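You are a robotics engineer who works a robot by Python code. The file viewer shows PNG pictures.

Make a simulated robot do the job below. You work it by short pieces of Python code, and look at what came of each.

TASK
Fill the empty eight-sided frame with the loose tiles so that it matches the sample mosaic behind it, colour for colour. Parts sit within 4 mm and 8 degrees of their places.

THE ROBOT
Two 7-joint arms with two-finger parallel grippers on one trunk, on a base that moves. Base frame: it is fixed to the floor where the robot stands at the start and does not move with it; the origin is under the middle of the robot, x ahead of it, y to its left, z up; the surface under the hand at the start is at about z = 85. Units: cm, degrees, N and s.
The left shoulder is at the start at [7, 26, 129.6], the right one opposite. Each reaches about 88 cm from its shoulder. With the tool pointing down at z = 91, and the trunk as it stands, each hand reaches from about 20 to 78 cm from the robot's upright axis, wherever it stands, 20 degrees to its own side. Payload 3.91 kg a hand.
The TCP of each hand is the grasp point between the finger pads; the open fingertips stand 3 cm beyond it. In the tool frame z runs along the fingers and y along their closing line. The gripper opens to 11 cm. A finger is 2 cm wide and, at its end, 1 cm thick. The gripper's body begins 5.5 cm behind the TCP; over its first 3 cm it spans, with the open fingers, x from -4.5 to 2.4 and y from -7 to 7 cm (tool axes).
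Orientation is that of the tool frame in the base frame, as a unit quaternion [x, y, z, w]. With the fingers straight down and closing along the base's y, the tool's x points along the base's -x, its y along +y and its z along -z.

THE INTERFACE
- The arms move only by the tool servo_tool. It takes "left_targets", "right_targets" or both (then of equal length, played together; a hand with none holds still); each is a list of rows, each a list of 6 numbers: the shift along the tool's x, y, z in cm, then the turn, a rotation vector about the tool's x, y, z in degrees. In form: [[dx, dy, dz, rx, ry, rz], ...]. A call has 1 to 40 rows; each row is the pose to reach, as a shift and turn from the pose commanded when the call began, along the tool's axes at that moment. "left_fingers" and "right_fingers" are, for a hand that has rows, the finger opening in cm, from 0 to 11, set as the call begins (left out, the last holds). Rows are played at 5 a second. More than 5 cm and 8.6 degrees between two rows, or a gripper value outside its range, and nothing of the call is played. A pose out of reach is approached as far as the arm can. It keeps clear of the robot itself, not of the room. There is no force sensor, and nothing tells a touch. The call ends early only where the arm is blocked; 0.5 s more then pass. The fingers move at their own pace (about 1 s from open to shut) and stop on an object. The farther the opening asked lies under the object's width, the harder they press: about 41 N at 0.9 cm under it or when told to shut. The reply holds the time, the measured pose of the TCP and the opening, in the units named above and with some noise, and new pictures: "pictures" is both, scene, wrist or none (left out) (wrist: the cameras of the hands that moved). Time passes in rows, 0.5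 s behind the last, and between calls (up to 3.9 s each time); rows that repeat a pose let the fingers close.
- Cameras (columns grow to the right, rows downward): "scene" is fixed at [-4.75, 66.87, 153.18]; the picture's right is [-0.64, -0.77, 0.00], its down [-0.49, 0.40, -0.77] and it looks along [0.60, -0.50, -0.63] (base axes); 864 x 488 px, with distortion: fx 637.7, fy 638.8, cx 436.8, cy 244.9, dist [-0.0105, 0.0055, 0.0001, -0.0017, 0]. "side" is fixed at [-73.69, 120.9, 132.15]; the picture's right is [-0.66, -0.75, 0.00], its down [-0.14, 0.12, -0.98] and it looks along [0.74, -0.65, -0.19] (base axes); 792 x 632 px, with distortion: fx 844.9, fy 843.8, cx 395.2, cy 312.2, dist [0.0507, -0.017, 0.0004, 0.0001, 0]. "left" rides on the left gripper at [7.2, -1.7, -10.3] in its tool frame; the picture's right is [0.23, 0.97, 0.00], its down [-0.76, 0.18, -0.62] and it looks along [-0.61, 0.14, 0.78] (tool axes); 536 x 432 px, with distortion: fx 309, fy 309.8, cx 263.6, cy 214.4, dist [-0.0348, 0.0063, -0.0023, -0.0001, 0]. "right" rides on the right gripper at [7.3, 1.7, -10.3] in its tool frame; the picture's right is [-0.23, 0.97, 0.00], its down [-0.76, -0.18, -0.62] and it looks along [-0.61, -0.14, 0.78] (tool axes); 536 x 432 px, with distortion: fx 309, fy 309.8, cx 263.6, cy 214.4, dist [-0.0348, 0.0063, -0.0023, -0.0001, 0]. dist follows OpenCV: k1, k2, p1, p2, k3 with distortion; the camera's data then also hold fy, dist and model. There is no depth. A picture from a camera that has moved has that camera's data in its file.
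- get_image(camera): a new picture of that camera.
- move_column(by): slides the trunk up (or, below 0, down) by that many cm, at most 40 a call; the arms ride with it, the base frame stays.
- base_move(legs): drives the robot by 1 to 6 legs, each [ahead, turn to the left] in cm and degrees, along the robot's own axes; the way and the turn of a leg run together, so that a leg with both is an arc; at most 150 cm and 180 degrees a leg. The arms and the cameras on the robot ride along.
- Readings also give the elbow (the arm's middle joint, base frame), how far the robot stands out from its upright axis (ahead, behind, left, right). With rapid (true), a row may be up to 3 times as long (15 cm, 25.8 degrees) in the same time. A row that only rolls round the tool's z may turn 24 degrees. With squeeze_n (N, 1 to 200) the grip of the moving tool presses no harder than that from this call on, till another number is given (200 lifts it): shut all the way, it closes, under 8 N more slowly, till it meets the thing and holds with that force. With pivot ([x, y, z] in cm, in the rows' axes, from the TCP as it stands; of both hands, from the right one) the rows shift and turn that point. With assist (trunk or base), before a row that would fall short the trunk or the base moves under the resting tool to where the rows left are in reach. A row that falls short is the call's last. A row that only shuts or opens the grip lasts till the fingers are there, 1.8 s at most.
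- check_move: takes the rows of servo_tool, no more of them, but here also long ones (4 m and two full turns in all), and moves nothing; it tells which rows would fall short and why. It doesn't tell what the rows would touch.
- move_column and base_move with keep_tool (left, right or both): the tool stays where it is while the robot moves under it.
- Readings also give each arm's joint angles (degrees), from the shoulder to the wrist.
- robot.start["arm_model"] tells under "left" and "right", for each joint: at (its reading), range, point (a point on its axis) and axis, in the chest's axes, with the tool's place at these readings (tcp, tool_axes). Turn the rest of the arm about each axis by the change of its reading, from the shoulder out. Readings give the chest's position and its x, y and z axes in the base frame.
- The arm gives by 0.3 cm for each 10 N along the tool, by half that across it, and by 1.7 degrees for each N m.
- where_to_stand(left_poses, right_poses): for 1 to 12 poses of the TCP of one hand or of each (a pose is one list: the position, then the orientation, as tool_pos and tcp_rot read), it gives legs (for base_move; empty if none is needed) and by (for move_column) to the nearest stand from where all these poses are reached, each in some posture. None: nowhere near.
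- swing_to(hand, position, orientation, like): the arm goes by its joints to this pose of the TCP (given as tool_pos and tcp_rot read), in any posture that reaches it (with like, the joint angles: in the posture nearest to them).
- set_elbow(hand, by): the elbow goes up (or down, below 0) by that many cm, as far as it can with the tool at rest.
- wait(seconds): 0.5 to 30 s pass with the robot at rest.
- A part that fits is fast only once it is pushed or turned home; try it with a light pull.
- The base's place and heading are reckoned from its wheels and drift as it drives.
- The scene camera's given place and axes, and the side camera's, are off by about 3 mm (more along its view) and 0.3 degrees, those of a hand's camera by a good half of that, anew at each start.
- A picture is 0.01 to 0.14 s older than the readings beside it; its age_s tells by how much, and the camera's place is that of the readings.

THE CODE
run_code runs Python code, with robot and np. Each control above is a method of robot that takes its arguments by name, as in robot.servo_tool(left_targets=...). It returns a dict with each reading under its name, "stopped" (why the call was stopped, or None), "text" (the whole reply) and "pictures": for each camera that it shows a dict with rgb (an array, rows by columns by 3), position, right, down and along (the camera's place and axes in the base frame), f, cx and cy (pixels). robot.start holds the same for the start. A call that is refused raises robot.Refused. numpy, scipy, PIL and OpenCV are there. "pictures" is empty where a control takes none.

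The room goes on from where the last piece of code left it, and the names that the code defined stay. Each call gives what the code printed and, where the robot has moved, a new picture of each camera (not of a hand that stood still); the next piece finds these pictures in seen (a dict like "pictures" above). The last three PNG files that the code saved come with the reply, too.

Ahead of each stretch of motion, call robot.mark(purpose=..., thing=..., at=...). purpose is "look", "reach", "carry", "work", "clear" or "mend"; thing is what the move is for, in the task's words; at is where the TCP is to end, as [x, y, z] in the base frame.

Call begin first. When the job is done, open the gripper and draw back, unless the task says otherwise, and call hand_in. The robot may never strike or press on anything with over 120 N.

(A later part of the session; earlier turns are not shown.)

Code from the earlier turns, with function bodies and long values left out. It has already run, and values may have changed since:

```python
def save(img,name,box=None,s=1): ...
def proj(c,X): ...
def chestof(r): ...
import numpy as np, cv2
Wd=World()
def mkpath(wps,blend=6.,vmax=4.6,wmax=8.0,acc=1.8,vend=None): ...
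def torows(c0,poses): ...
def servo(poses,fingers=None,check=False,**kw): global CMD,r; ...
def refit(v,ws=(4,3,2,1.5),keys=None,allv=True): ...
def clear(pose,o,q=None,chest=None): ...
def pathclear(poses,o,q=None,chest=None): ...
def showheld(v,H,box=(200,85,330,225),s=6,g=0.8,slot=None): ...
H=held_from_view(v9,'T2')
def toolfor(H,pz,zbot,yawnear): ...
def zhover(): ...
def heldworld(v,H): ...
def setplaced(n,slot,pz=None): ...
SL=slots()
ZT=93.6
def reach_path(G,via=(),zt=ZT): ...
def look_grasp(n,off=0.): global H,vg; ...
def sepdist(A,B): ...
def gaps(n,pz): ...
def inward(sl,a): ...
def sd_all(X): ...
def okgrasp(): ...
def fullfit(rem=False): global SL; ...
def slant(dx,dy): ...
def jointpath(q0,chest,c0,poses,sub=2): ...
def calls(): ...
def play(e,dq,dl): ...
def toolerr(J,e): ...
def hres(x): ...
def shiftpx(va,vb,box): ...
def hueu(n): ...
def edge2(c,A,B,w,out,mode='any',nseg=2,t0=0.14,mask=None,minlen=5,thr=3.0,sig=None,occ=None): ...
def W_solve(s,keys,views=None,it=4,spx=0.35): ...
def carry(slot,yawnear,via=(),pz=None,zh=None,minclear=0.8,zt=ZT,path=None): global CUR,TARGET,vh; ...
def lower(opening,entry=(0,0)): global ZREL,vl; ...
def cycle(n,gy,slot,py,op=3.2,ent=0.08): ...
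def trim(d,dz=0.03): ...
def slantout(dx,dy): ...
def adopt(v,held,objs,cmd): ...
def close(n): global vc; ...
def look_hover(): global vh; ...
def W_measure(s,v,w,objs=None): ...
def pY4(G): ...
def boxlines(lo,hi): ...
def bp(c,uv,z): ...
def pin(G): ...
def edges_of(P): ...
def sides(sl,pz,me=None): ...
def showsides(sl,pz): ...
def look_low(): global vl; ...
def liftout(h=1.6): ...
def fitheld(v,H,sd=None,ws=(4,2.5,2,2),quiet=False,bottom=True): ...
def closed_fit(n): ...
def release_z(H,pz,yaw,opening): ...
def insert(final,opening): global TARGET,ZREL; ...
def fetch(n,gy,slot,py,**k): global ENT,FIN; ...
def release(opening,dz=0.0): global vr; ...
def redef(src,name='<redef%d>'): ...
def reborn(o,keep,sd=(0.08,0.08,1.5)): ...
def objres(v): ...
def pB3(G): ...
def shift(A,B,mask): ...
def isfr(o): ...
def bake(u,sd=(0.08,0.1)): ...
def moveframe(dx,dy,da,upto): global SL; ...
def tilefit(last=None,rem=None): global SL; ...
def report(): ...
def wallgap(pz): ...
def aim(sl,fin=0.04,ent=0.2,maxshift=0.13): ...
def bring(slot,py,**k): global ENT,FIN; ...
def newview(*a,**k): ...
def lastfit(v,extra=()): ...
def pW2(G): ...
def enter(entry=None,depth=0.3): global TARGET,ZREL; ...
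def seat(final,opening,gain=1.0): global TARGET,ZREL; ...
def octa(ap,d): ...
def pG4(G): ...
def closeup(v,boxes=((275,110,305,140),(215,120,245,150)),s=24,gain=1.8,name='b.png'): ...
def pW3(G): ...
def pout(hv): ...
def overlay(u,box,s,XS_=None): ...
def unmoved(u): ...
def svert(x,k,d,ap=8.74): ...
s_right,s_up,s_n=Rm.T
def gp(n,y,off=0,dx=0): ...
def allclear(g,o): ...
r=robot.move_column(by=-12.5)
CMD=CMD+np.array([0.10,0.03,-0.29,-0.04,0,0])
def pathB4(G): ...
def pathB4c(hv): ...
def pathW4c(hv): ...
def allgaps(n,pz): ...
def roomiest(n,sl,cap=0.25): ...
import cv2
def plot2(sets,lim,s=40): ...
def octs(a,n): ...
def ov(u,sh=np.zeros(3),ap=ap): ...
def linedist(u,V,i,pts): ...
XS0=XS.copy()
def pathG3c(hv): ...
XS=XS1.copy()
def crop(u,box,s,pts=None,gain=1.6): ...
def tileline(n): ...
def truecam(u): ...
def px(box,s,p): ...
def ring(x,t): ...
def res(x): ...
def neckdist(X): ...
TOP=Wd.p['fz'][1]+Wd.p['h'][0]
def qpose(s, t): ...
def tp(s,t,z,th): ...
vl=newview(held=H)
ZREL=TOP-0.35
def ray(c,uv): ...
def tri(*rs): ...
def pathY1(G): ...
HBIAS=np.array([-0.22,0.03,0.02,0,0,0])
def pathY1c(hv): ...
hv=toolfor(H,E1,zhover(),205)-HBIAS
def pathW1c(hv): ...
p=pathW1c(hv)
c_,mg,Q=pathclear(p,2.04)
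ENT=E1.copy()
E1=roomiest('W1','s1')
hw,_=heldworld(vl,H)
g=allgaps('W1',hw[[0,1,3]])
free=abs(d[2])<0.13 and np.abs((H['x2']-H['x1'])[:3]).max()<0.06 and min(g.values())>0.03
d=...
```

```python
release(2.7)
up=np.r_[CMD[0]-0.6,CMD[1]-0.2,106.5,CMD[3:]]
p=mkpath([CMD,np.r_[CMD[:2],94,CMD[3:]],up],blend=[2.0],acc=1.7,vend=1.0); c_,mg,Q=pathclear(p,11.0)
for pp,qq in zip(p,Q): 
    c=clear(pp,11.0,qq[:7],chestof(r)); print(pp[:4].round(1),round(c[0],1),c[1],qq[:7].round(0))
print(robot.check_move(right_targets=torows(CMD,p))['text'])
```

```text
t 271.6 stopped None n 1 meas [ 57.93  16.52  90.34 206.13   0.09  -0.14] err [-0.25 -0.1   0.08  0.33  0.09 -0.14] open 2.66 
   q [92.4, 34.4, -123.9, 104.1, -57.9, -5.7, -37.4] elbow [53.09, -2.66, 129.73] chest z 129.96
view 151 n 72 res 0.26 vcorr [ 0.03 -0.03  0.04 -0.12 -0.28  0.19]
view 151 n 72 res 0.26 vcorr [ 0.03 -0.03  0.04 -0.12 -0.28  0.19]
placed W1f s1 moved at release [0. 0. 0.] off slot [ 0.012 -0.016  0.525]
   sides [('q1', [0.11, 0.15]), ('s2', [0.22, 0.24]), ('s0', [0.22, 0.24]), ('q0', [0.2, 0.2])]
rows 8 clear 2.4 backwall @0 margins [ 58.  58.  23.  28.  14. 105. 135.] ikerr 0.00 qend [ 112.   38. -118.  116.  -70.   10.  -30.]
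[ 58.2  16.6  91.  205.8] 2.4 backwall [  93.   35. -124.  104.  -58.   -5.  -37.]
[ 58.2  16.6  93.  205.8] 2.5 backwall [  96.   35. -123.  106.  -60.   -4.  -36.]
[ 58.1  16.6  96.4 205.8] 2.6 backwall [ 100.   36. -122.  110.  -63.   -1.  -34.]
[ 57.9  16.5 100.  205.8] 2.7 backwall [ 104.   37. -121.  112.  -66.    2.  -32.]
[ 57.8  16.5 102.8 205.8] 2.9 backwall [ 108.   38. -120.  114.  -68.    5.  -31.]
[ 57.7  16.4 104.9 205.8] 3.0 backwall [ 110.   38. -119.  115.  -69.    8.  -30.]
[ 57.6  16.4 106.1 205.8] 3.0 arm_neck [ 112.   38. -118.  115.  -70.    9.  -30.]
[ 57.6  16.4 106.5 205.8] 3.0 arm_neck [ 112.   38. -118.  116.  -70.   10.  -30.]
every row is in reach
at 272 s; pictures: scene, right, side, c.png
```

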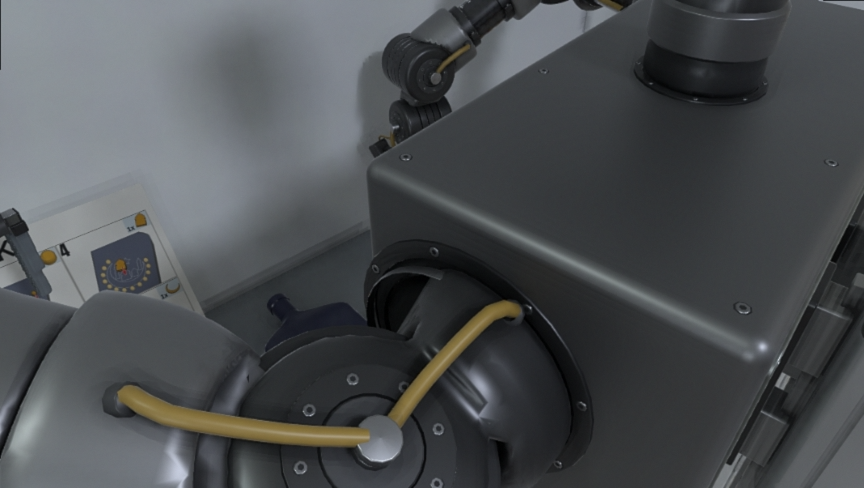

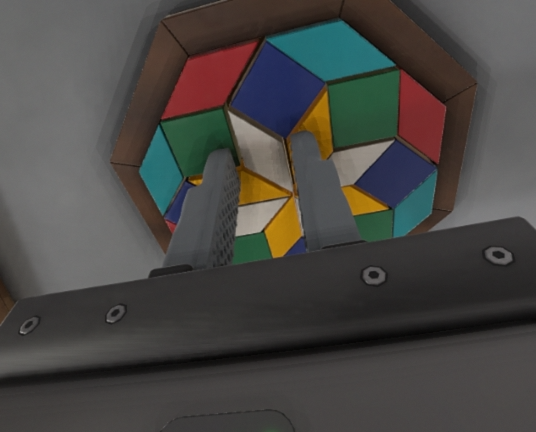

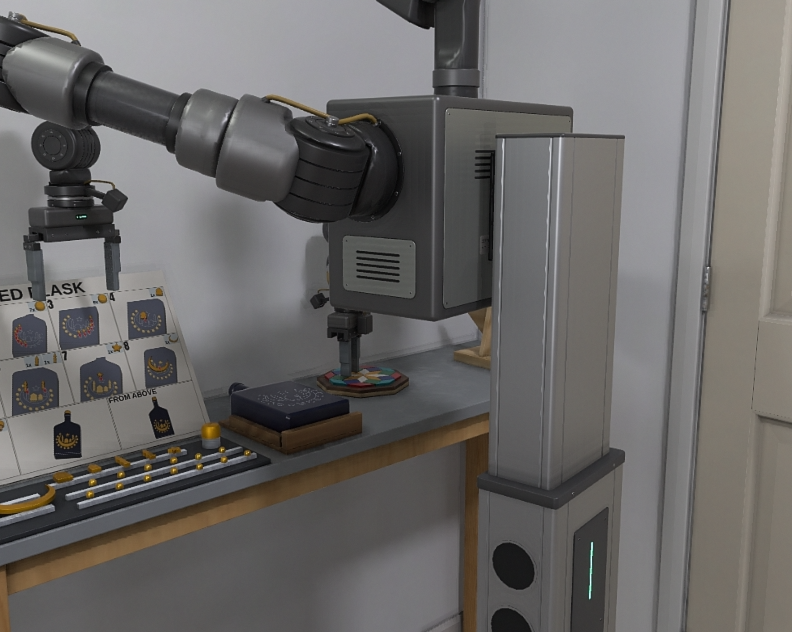

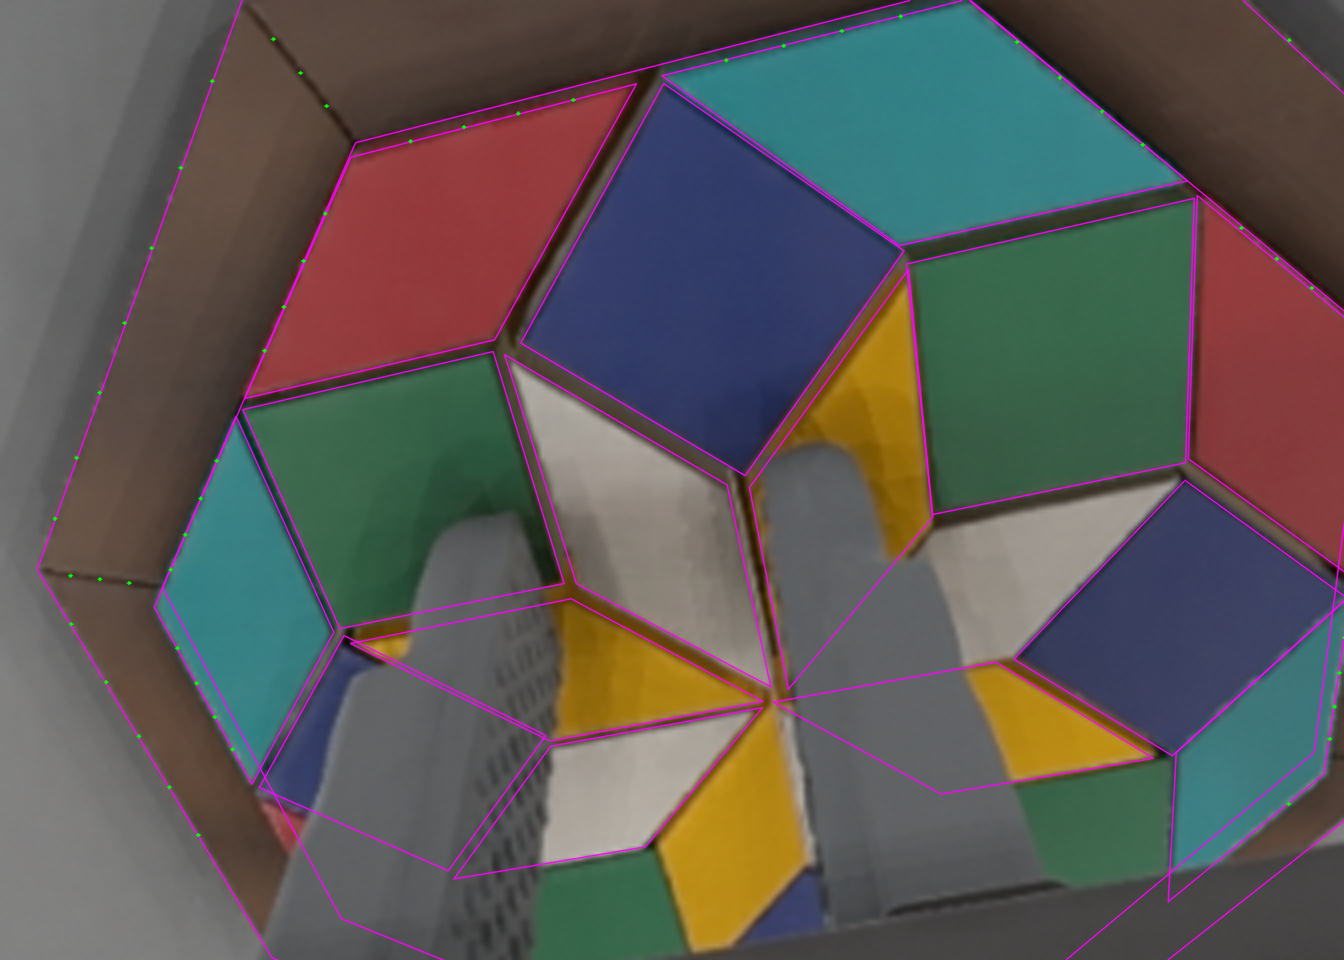

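```python
robot.mark(purpose='clear',thing='mosaic',at=up[:3].round(1).tolist())
servo(p,fingers=10.0,check=True); assert r['stopped'] is None
vf=newview(); print(vf['objs']); refit(vf,ws=(5,4,3,2,1.5),keys=['v_%d'%vf['id']],allv=False)
Wd.show(vf,'a.png',(110,0,400,220),6)
save(crop(vf,(110,0,400,220),6,None,1.2),'b.png')
report()
```

```text
t 273.6 stopped None n 8 meas [ 57.35  16.4  106.65 206.13   0.09  -0.14] err [-0.23 -0.02  0.15  0.33  0.09 -0.14] open 9.96 
   q [112.4, 38.3, -117.8, 116.1, -70.4, 9.7, -29.6] elbow [50.29, -5.19, 140.35] chest z 129.83
['T2f', 'T4f', 'T3f', 'T1f', 'R2f', 'R1f', 'R3f', 'Y3f', 'Y2f', 'Y4f', 'B2f', 'G1f', 'B3f', 'G2f', 'W2f', 'G4f', 'W3f', 'R4f', 'B4f', 'W4f', 'G3f', 'B1f', 'Y1f', 'W1f', 'F']
view 152 n 95 res 0.17 vcorr [-0.01 -0.04  0.12 -0.12 -0.11  0.21]
{'o4': [-0.01, -0.0, 0.04], 'o6': [-0.02, 0.0, -0.16], 'o2': [0.0, 0.01, 0.09], 'o0': [0.02, -0.02, -0.03], 'o1': [0.01, -0.01, -0.11], 'o5': [-0.02, 0.0, -0.11], 'o3': [0.03, 0.01, 0.48], 's0': [0.0, -0.18, -0.02], 's4': [-0.0, -0.08, 0.42], 's6': [-0.14, 0.09, -0.43], 'q2': [0.05, -0.02, -0.29], 'q5': [0.06, -0.03, -0.08], 'q4': [-0.04, 0.04, -0.47], 'q1': [-0.01, 0.01, -0.18], 's5': [-0.05, -0.02, -0.02], 'q3': [-0.01, -0.19, 0.37], 's3': [-0.12, -0.0, -0.23], 'o7': [0.01, 0.03, 0.22], 'q6': [-0.14, -0.06, -0.16], 's7': [-0.11, -0.11, 0.68], 'q7': [-0.05, -0.07, 0.24], 'q0': [0.05, -0.16, 0.58], 's2': [-0.12, -0.03, 0.04], 's1': [0.01, -0.02, 0.53]}
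at 274 s; pictures: scene, right, side, a.png, b.png
```

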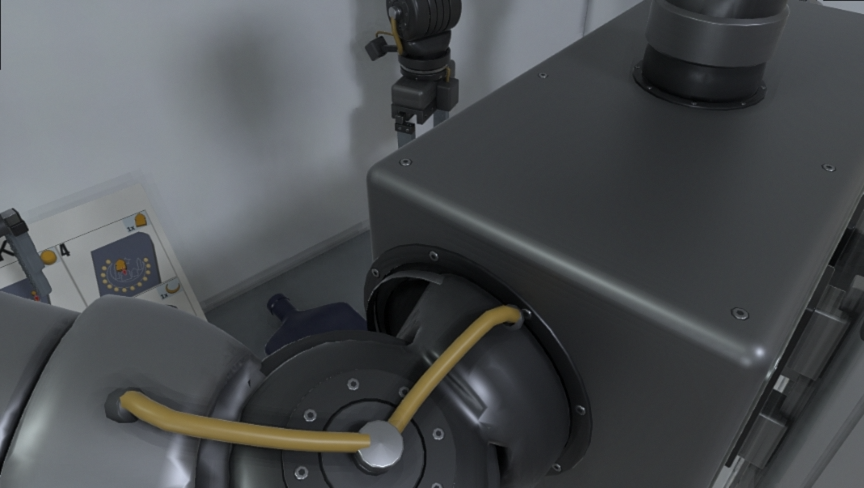

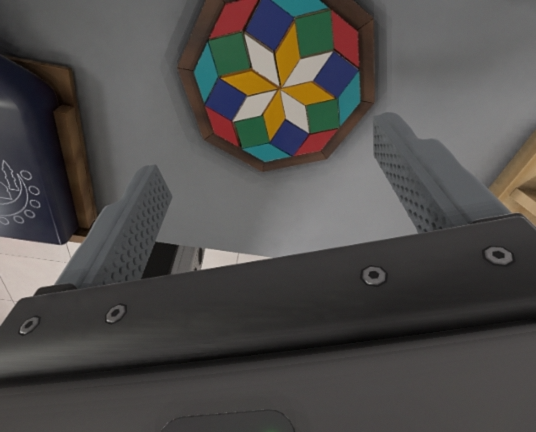

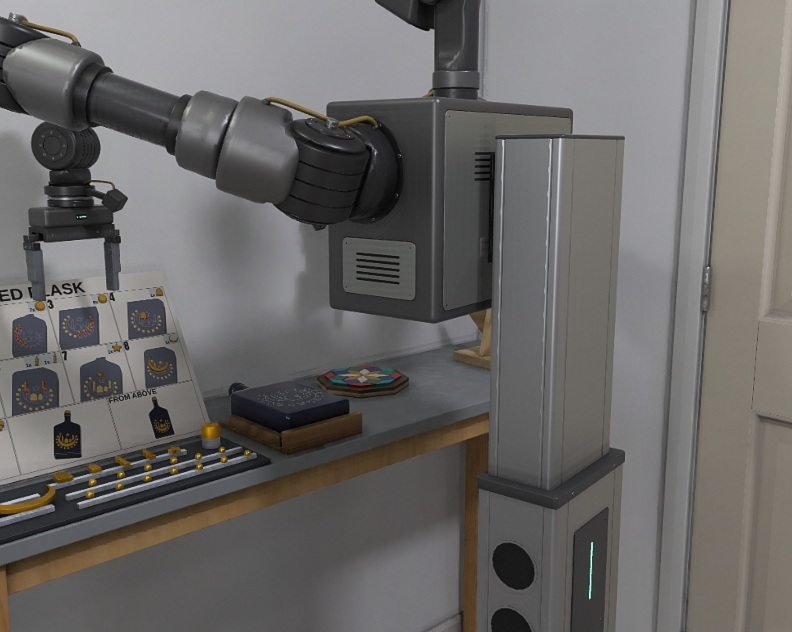

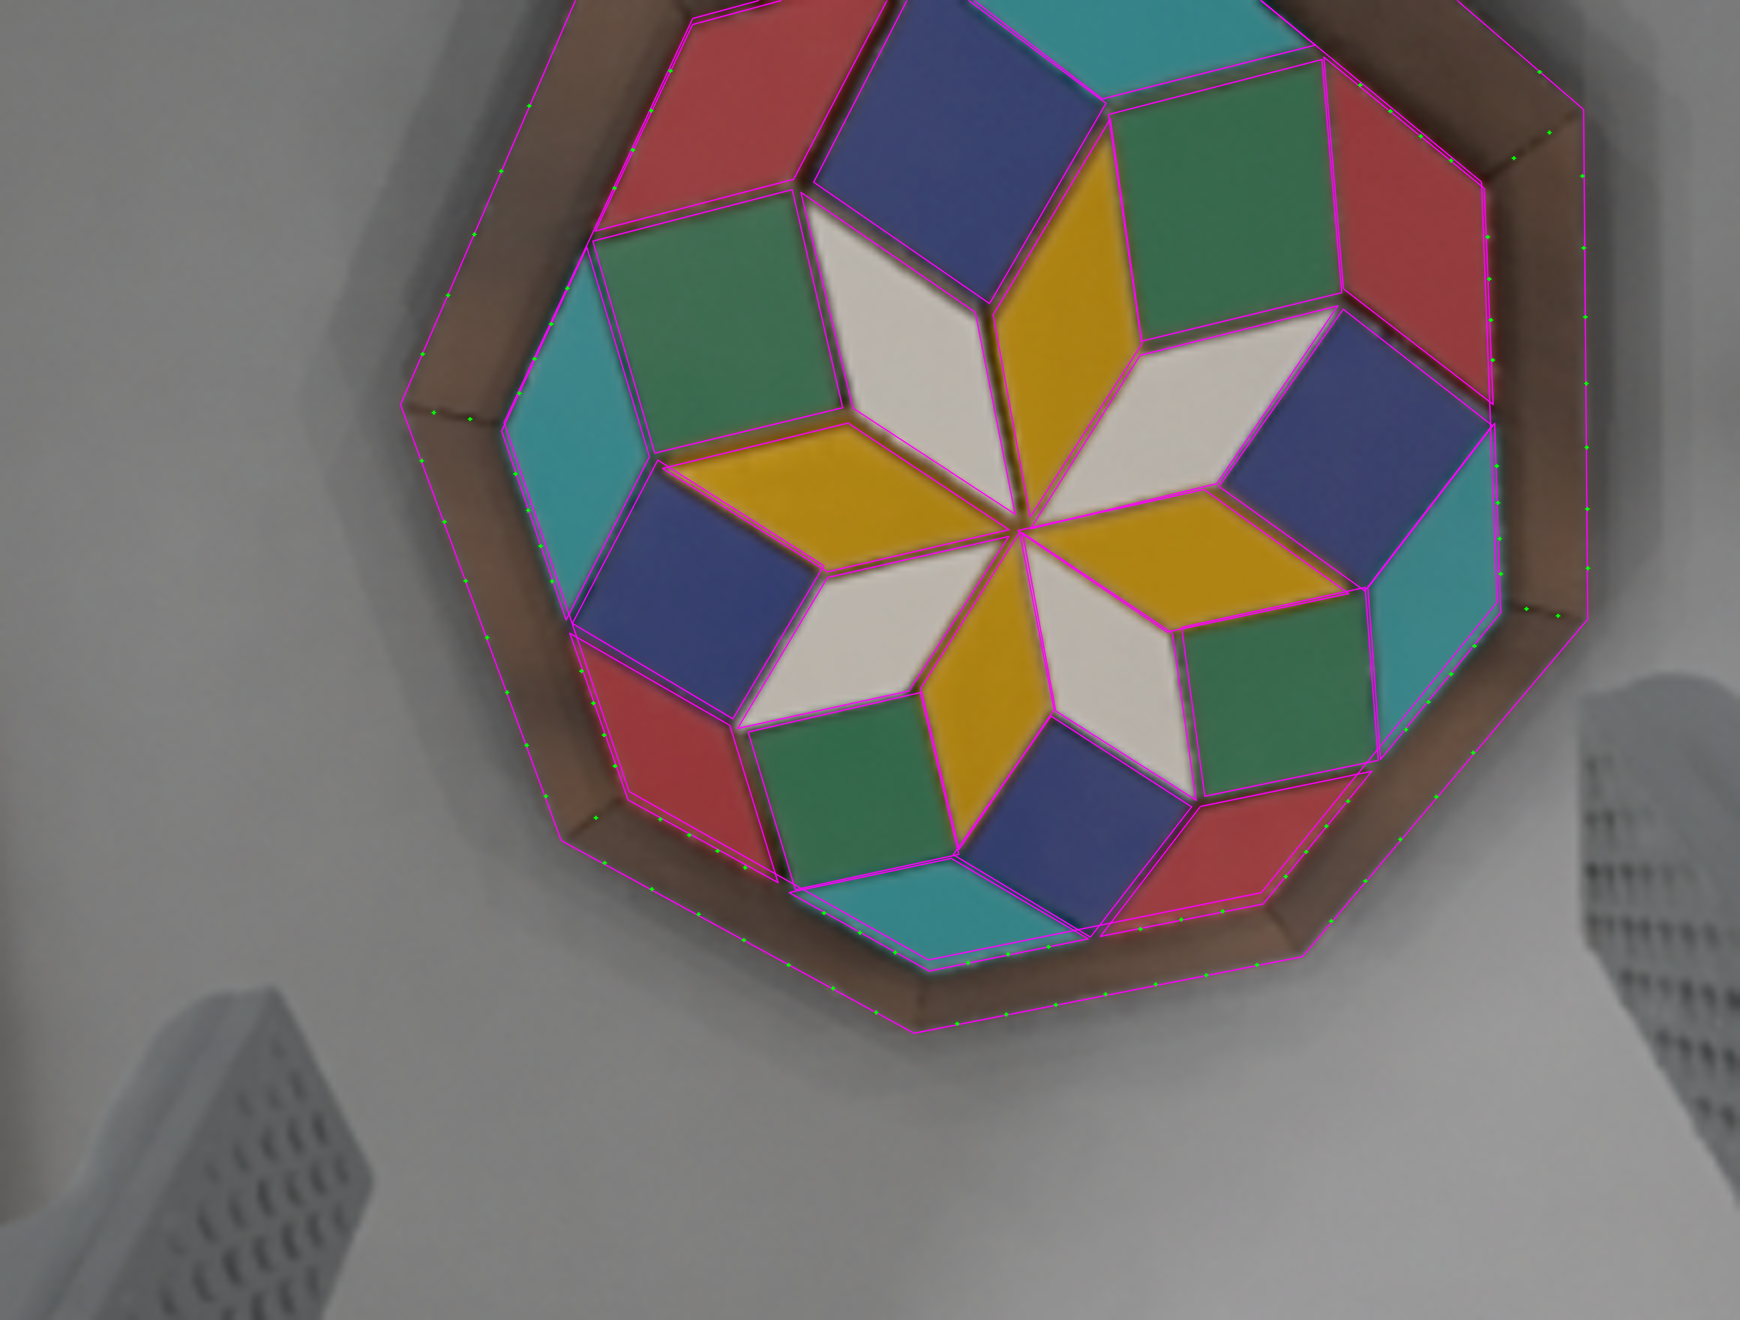

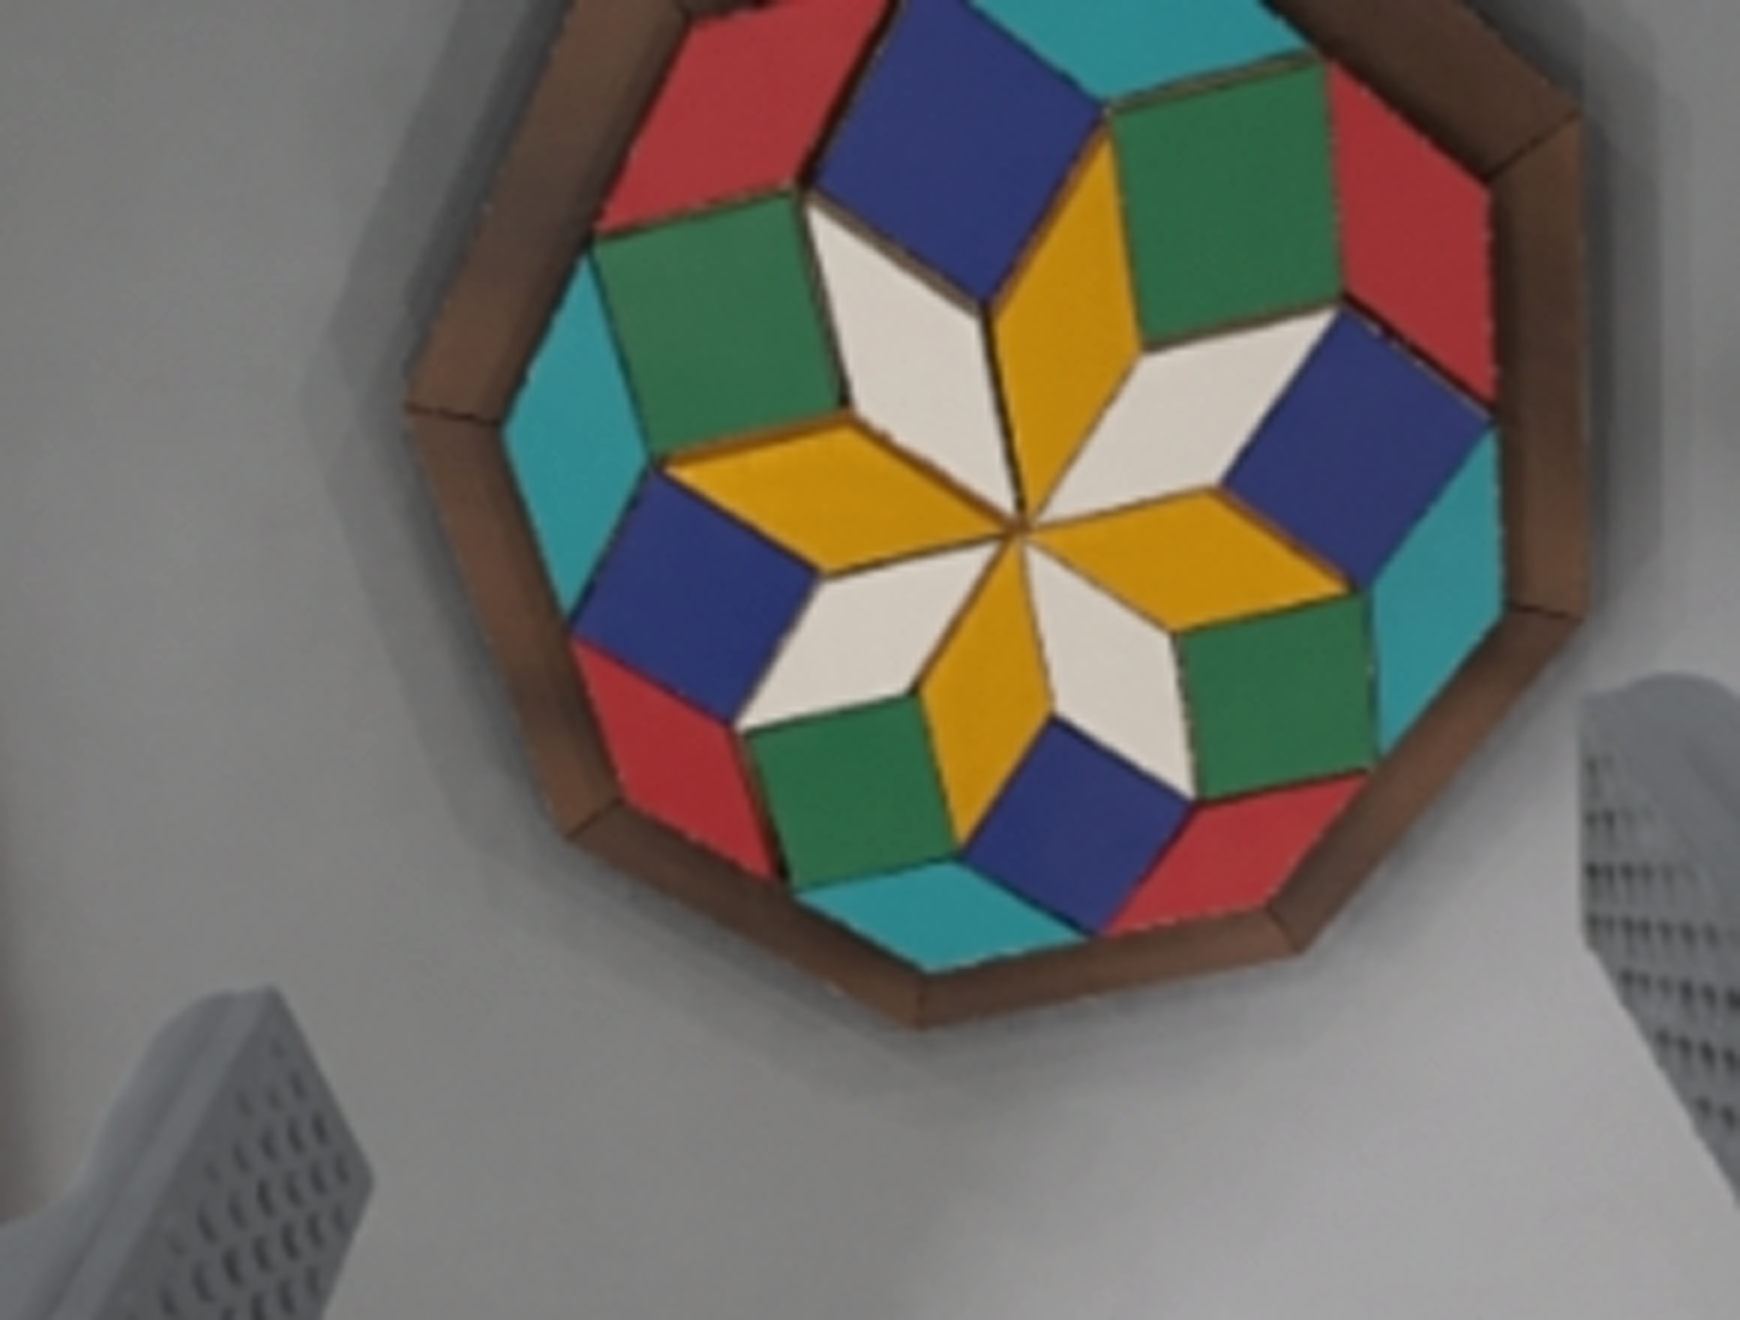

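```python
def rect(c,cen,ex,ey,half=12,n=720):
    g=np.linspace(-half,half,n); A,B=np.meshgrid(g,-g); X=cen+A[...,None]*ex+B[...,None]*ey
    uv=proj(c,X).astype(np.float32); return np.clip(cv2.remap(c['rgb'],uv[...,0],uv[...,1],cv2.INTER_CUBIC)*1.4,0,255).astype(np.uint8)
# pictures that see the sample's face
best=[]
for u in Wd.views:
    c=unmoved(u) if u['id'] in [w['id'] for w in Wd.views if 'v_%d'%w['id'] in Wd.p] else u
    w=c['position']-XS[:3]; cs_=w@s_n/np.linalg.norm(w); q=proj(c,octs(6,0))
    ins=((q[:,0]>0)&(q[:,0]<536)&(q[:,1]>0)&(q[:,1]<260)).mean()
    if cs_>0.1 and ins>0.4: best.append((round(cs_,2),ins,u['id']))
print(best, np.cross(s_right,s_up)@s_n)
a=np.radians(SL['s0'][1][2]); ey=np.array([np.cos(a),np.sin(a),0]); ex=np.array([ey[1],-ey[0],0])
ims=[rect(unmoved(vf),np.r_[Wd.p['F'][:2],TOP],ex,ey)]
for _,_,i in sorted(best,key=lambda b:-b[0]*b[1])[:1]:
    ims.append(rect(unmoved([u for u in Wd.views if u['id']==i][0]),XS0[:3],s_right,s_up))
save(np.concatenate(ims,1),'a.png')
sn=robot.get_image(camera='side')['pictures']['side']['rgb']; s0_=robot.start['pictures']['side']['rgb']
save(np.concatenate([cv2.resize(x[260:500,0:520],None,fx=3,fy=3,interpolation=cv2.INTER_CUBIC) for x in (s0_,sn)],0),'b.png')
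```

```text
[(np.float64(0.61), np.float64(1.0), 7)] 0.9999999999999997
at 274 s; pictures: a.png, b.png
```

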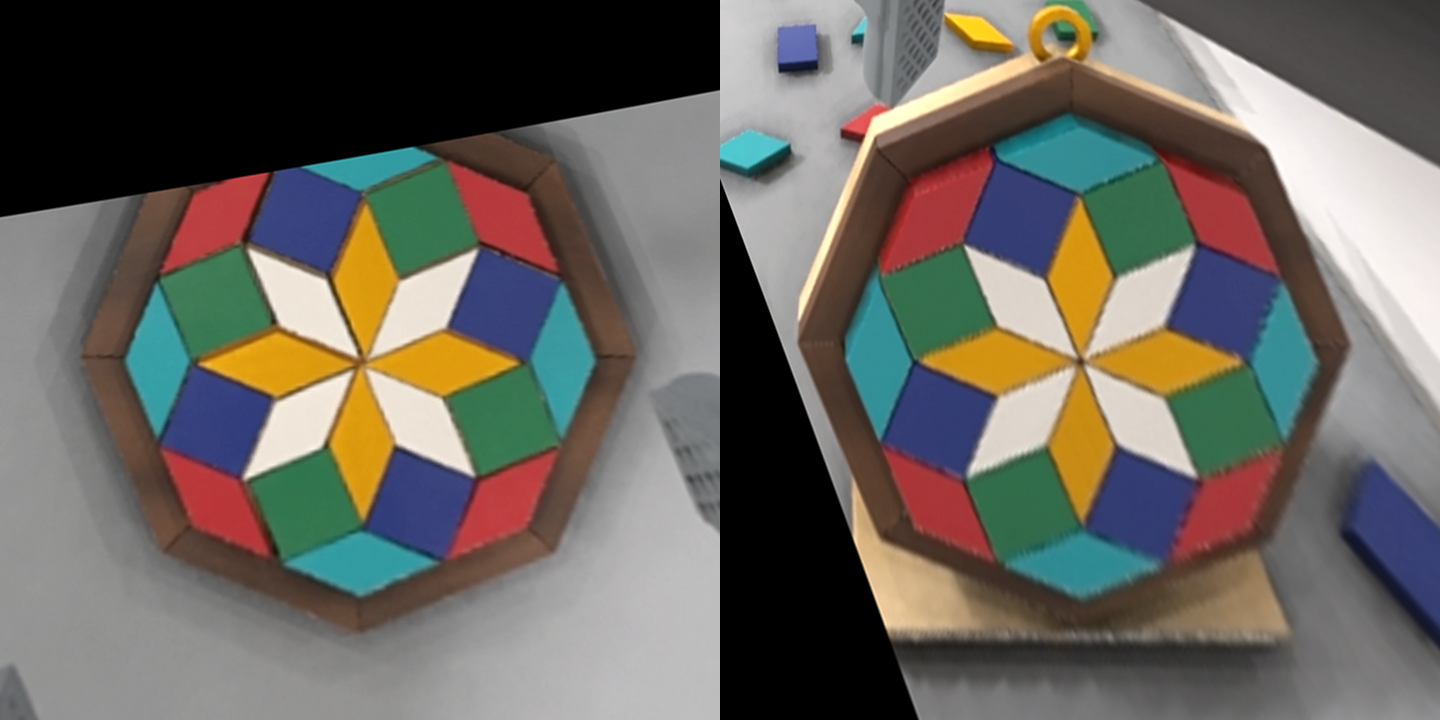

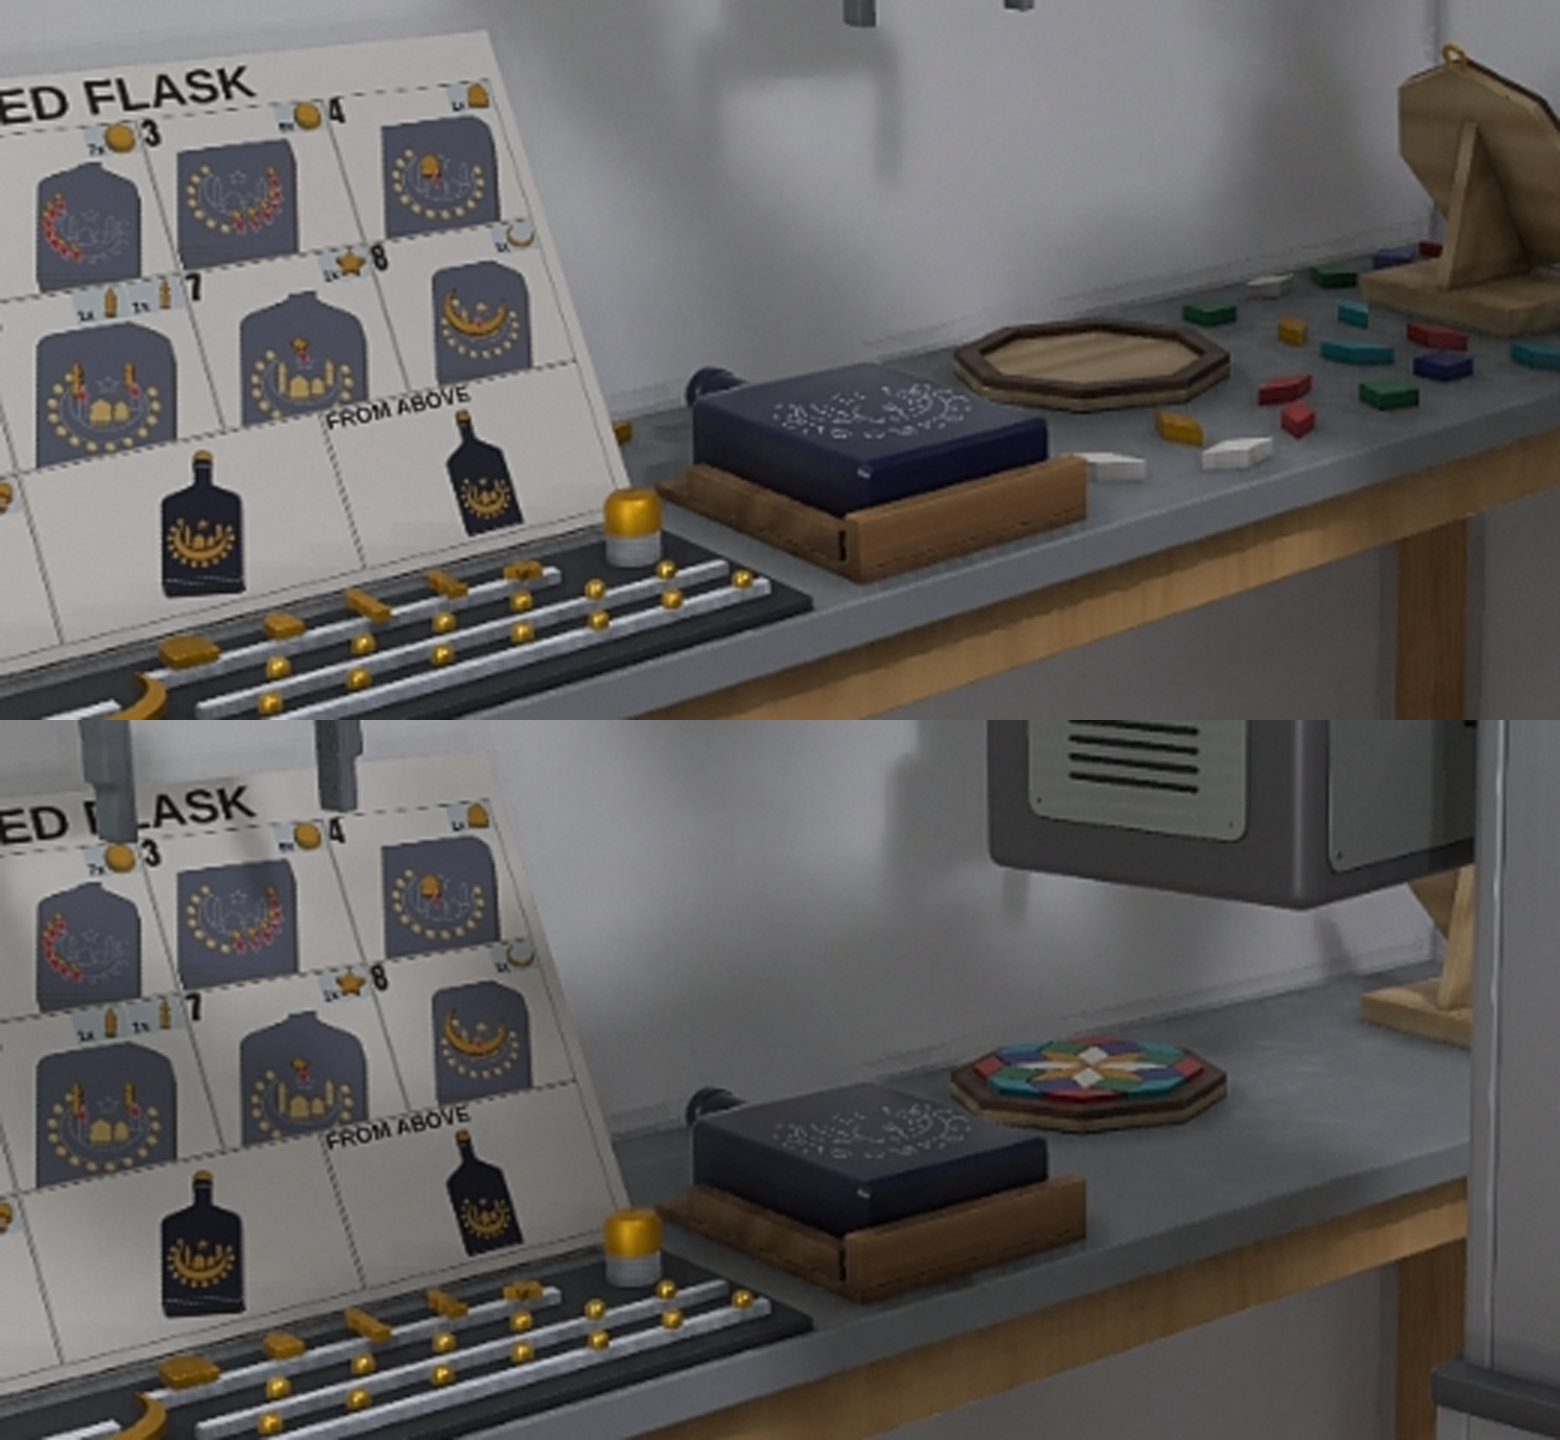

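Request:
hand_in()

```text
Handed in.
```

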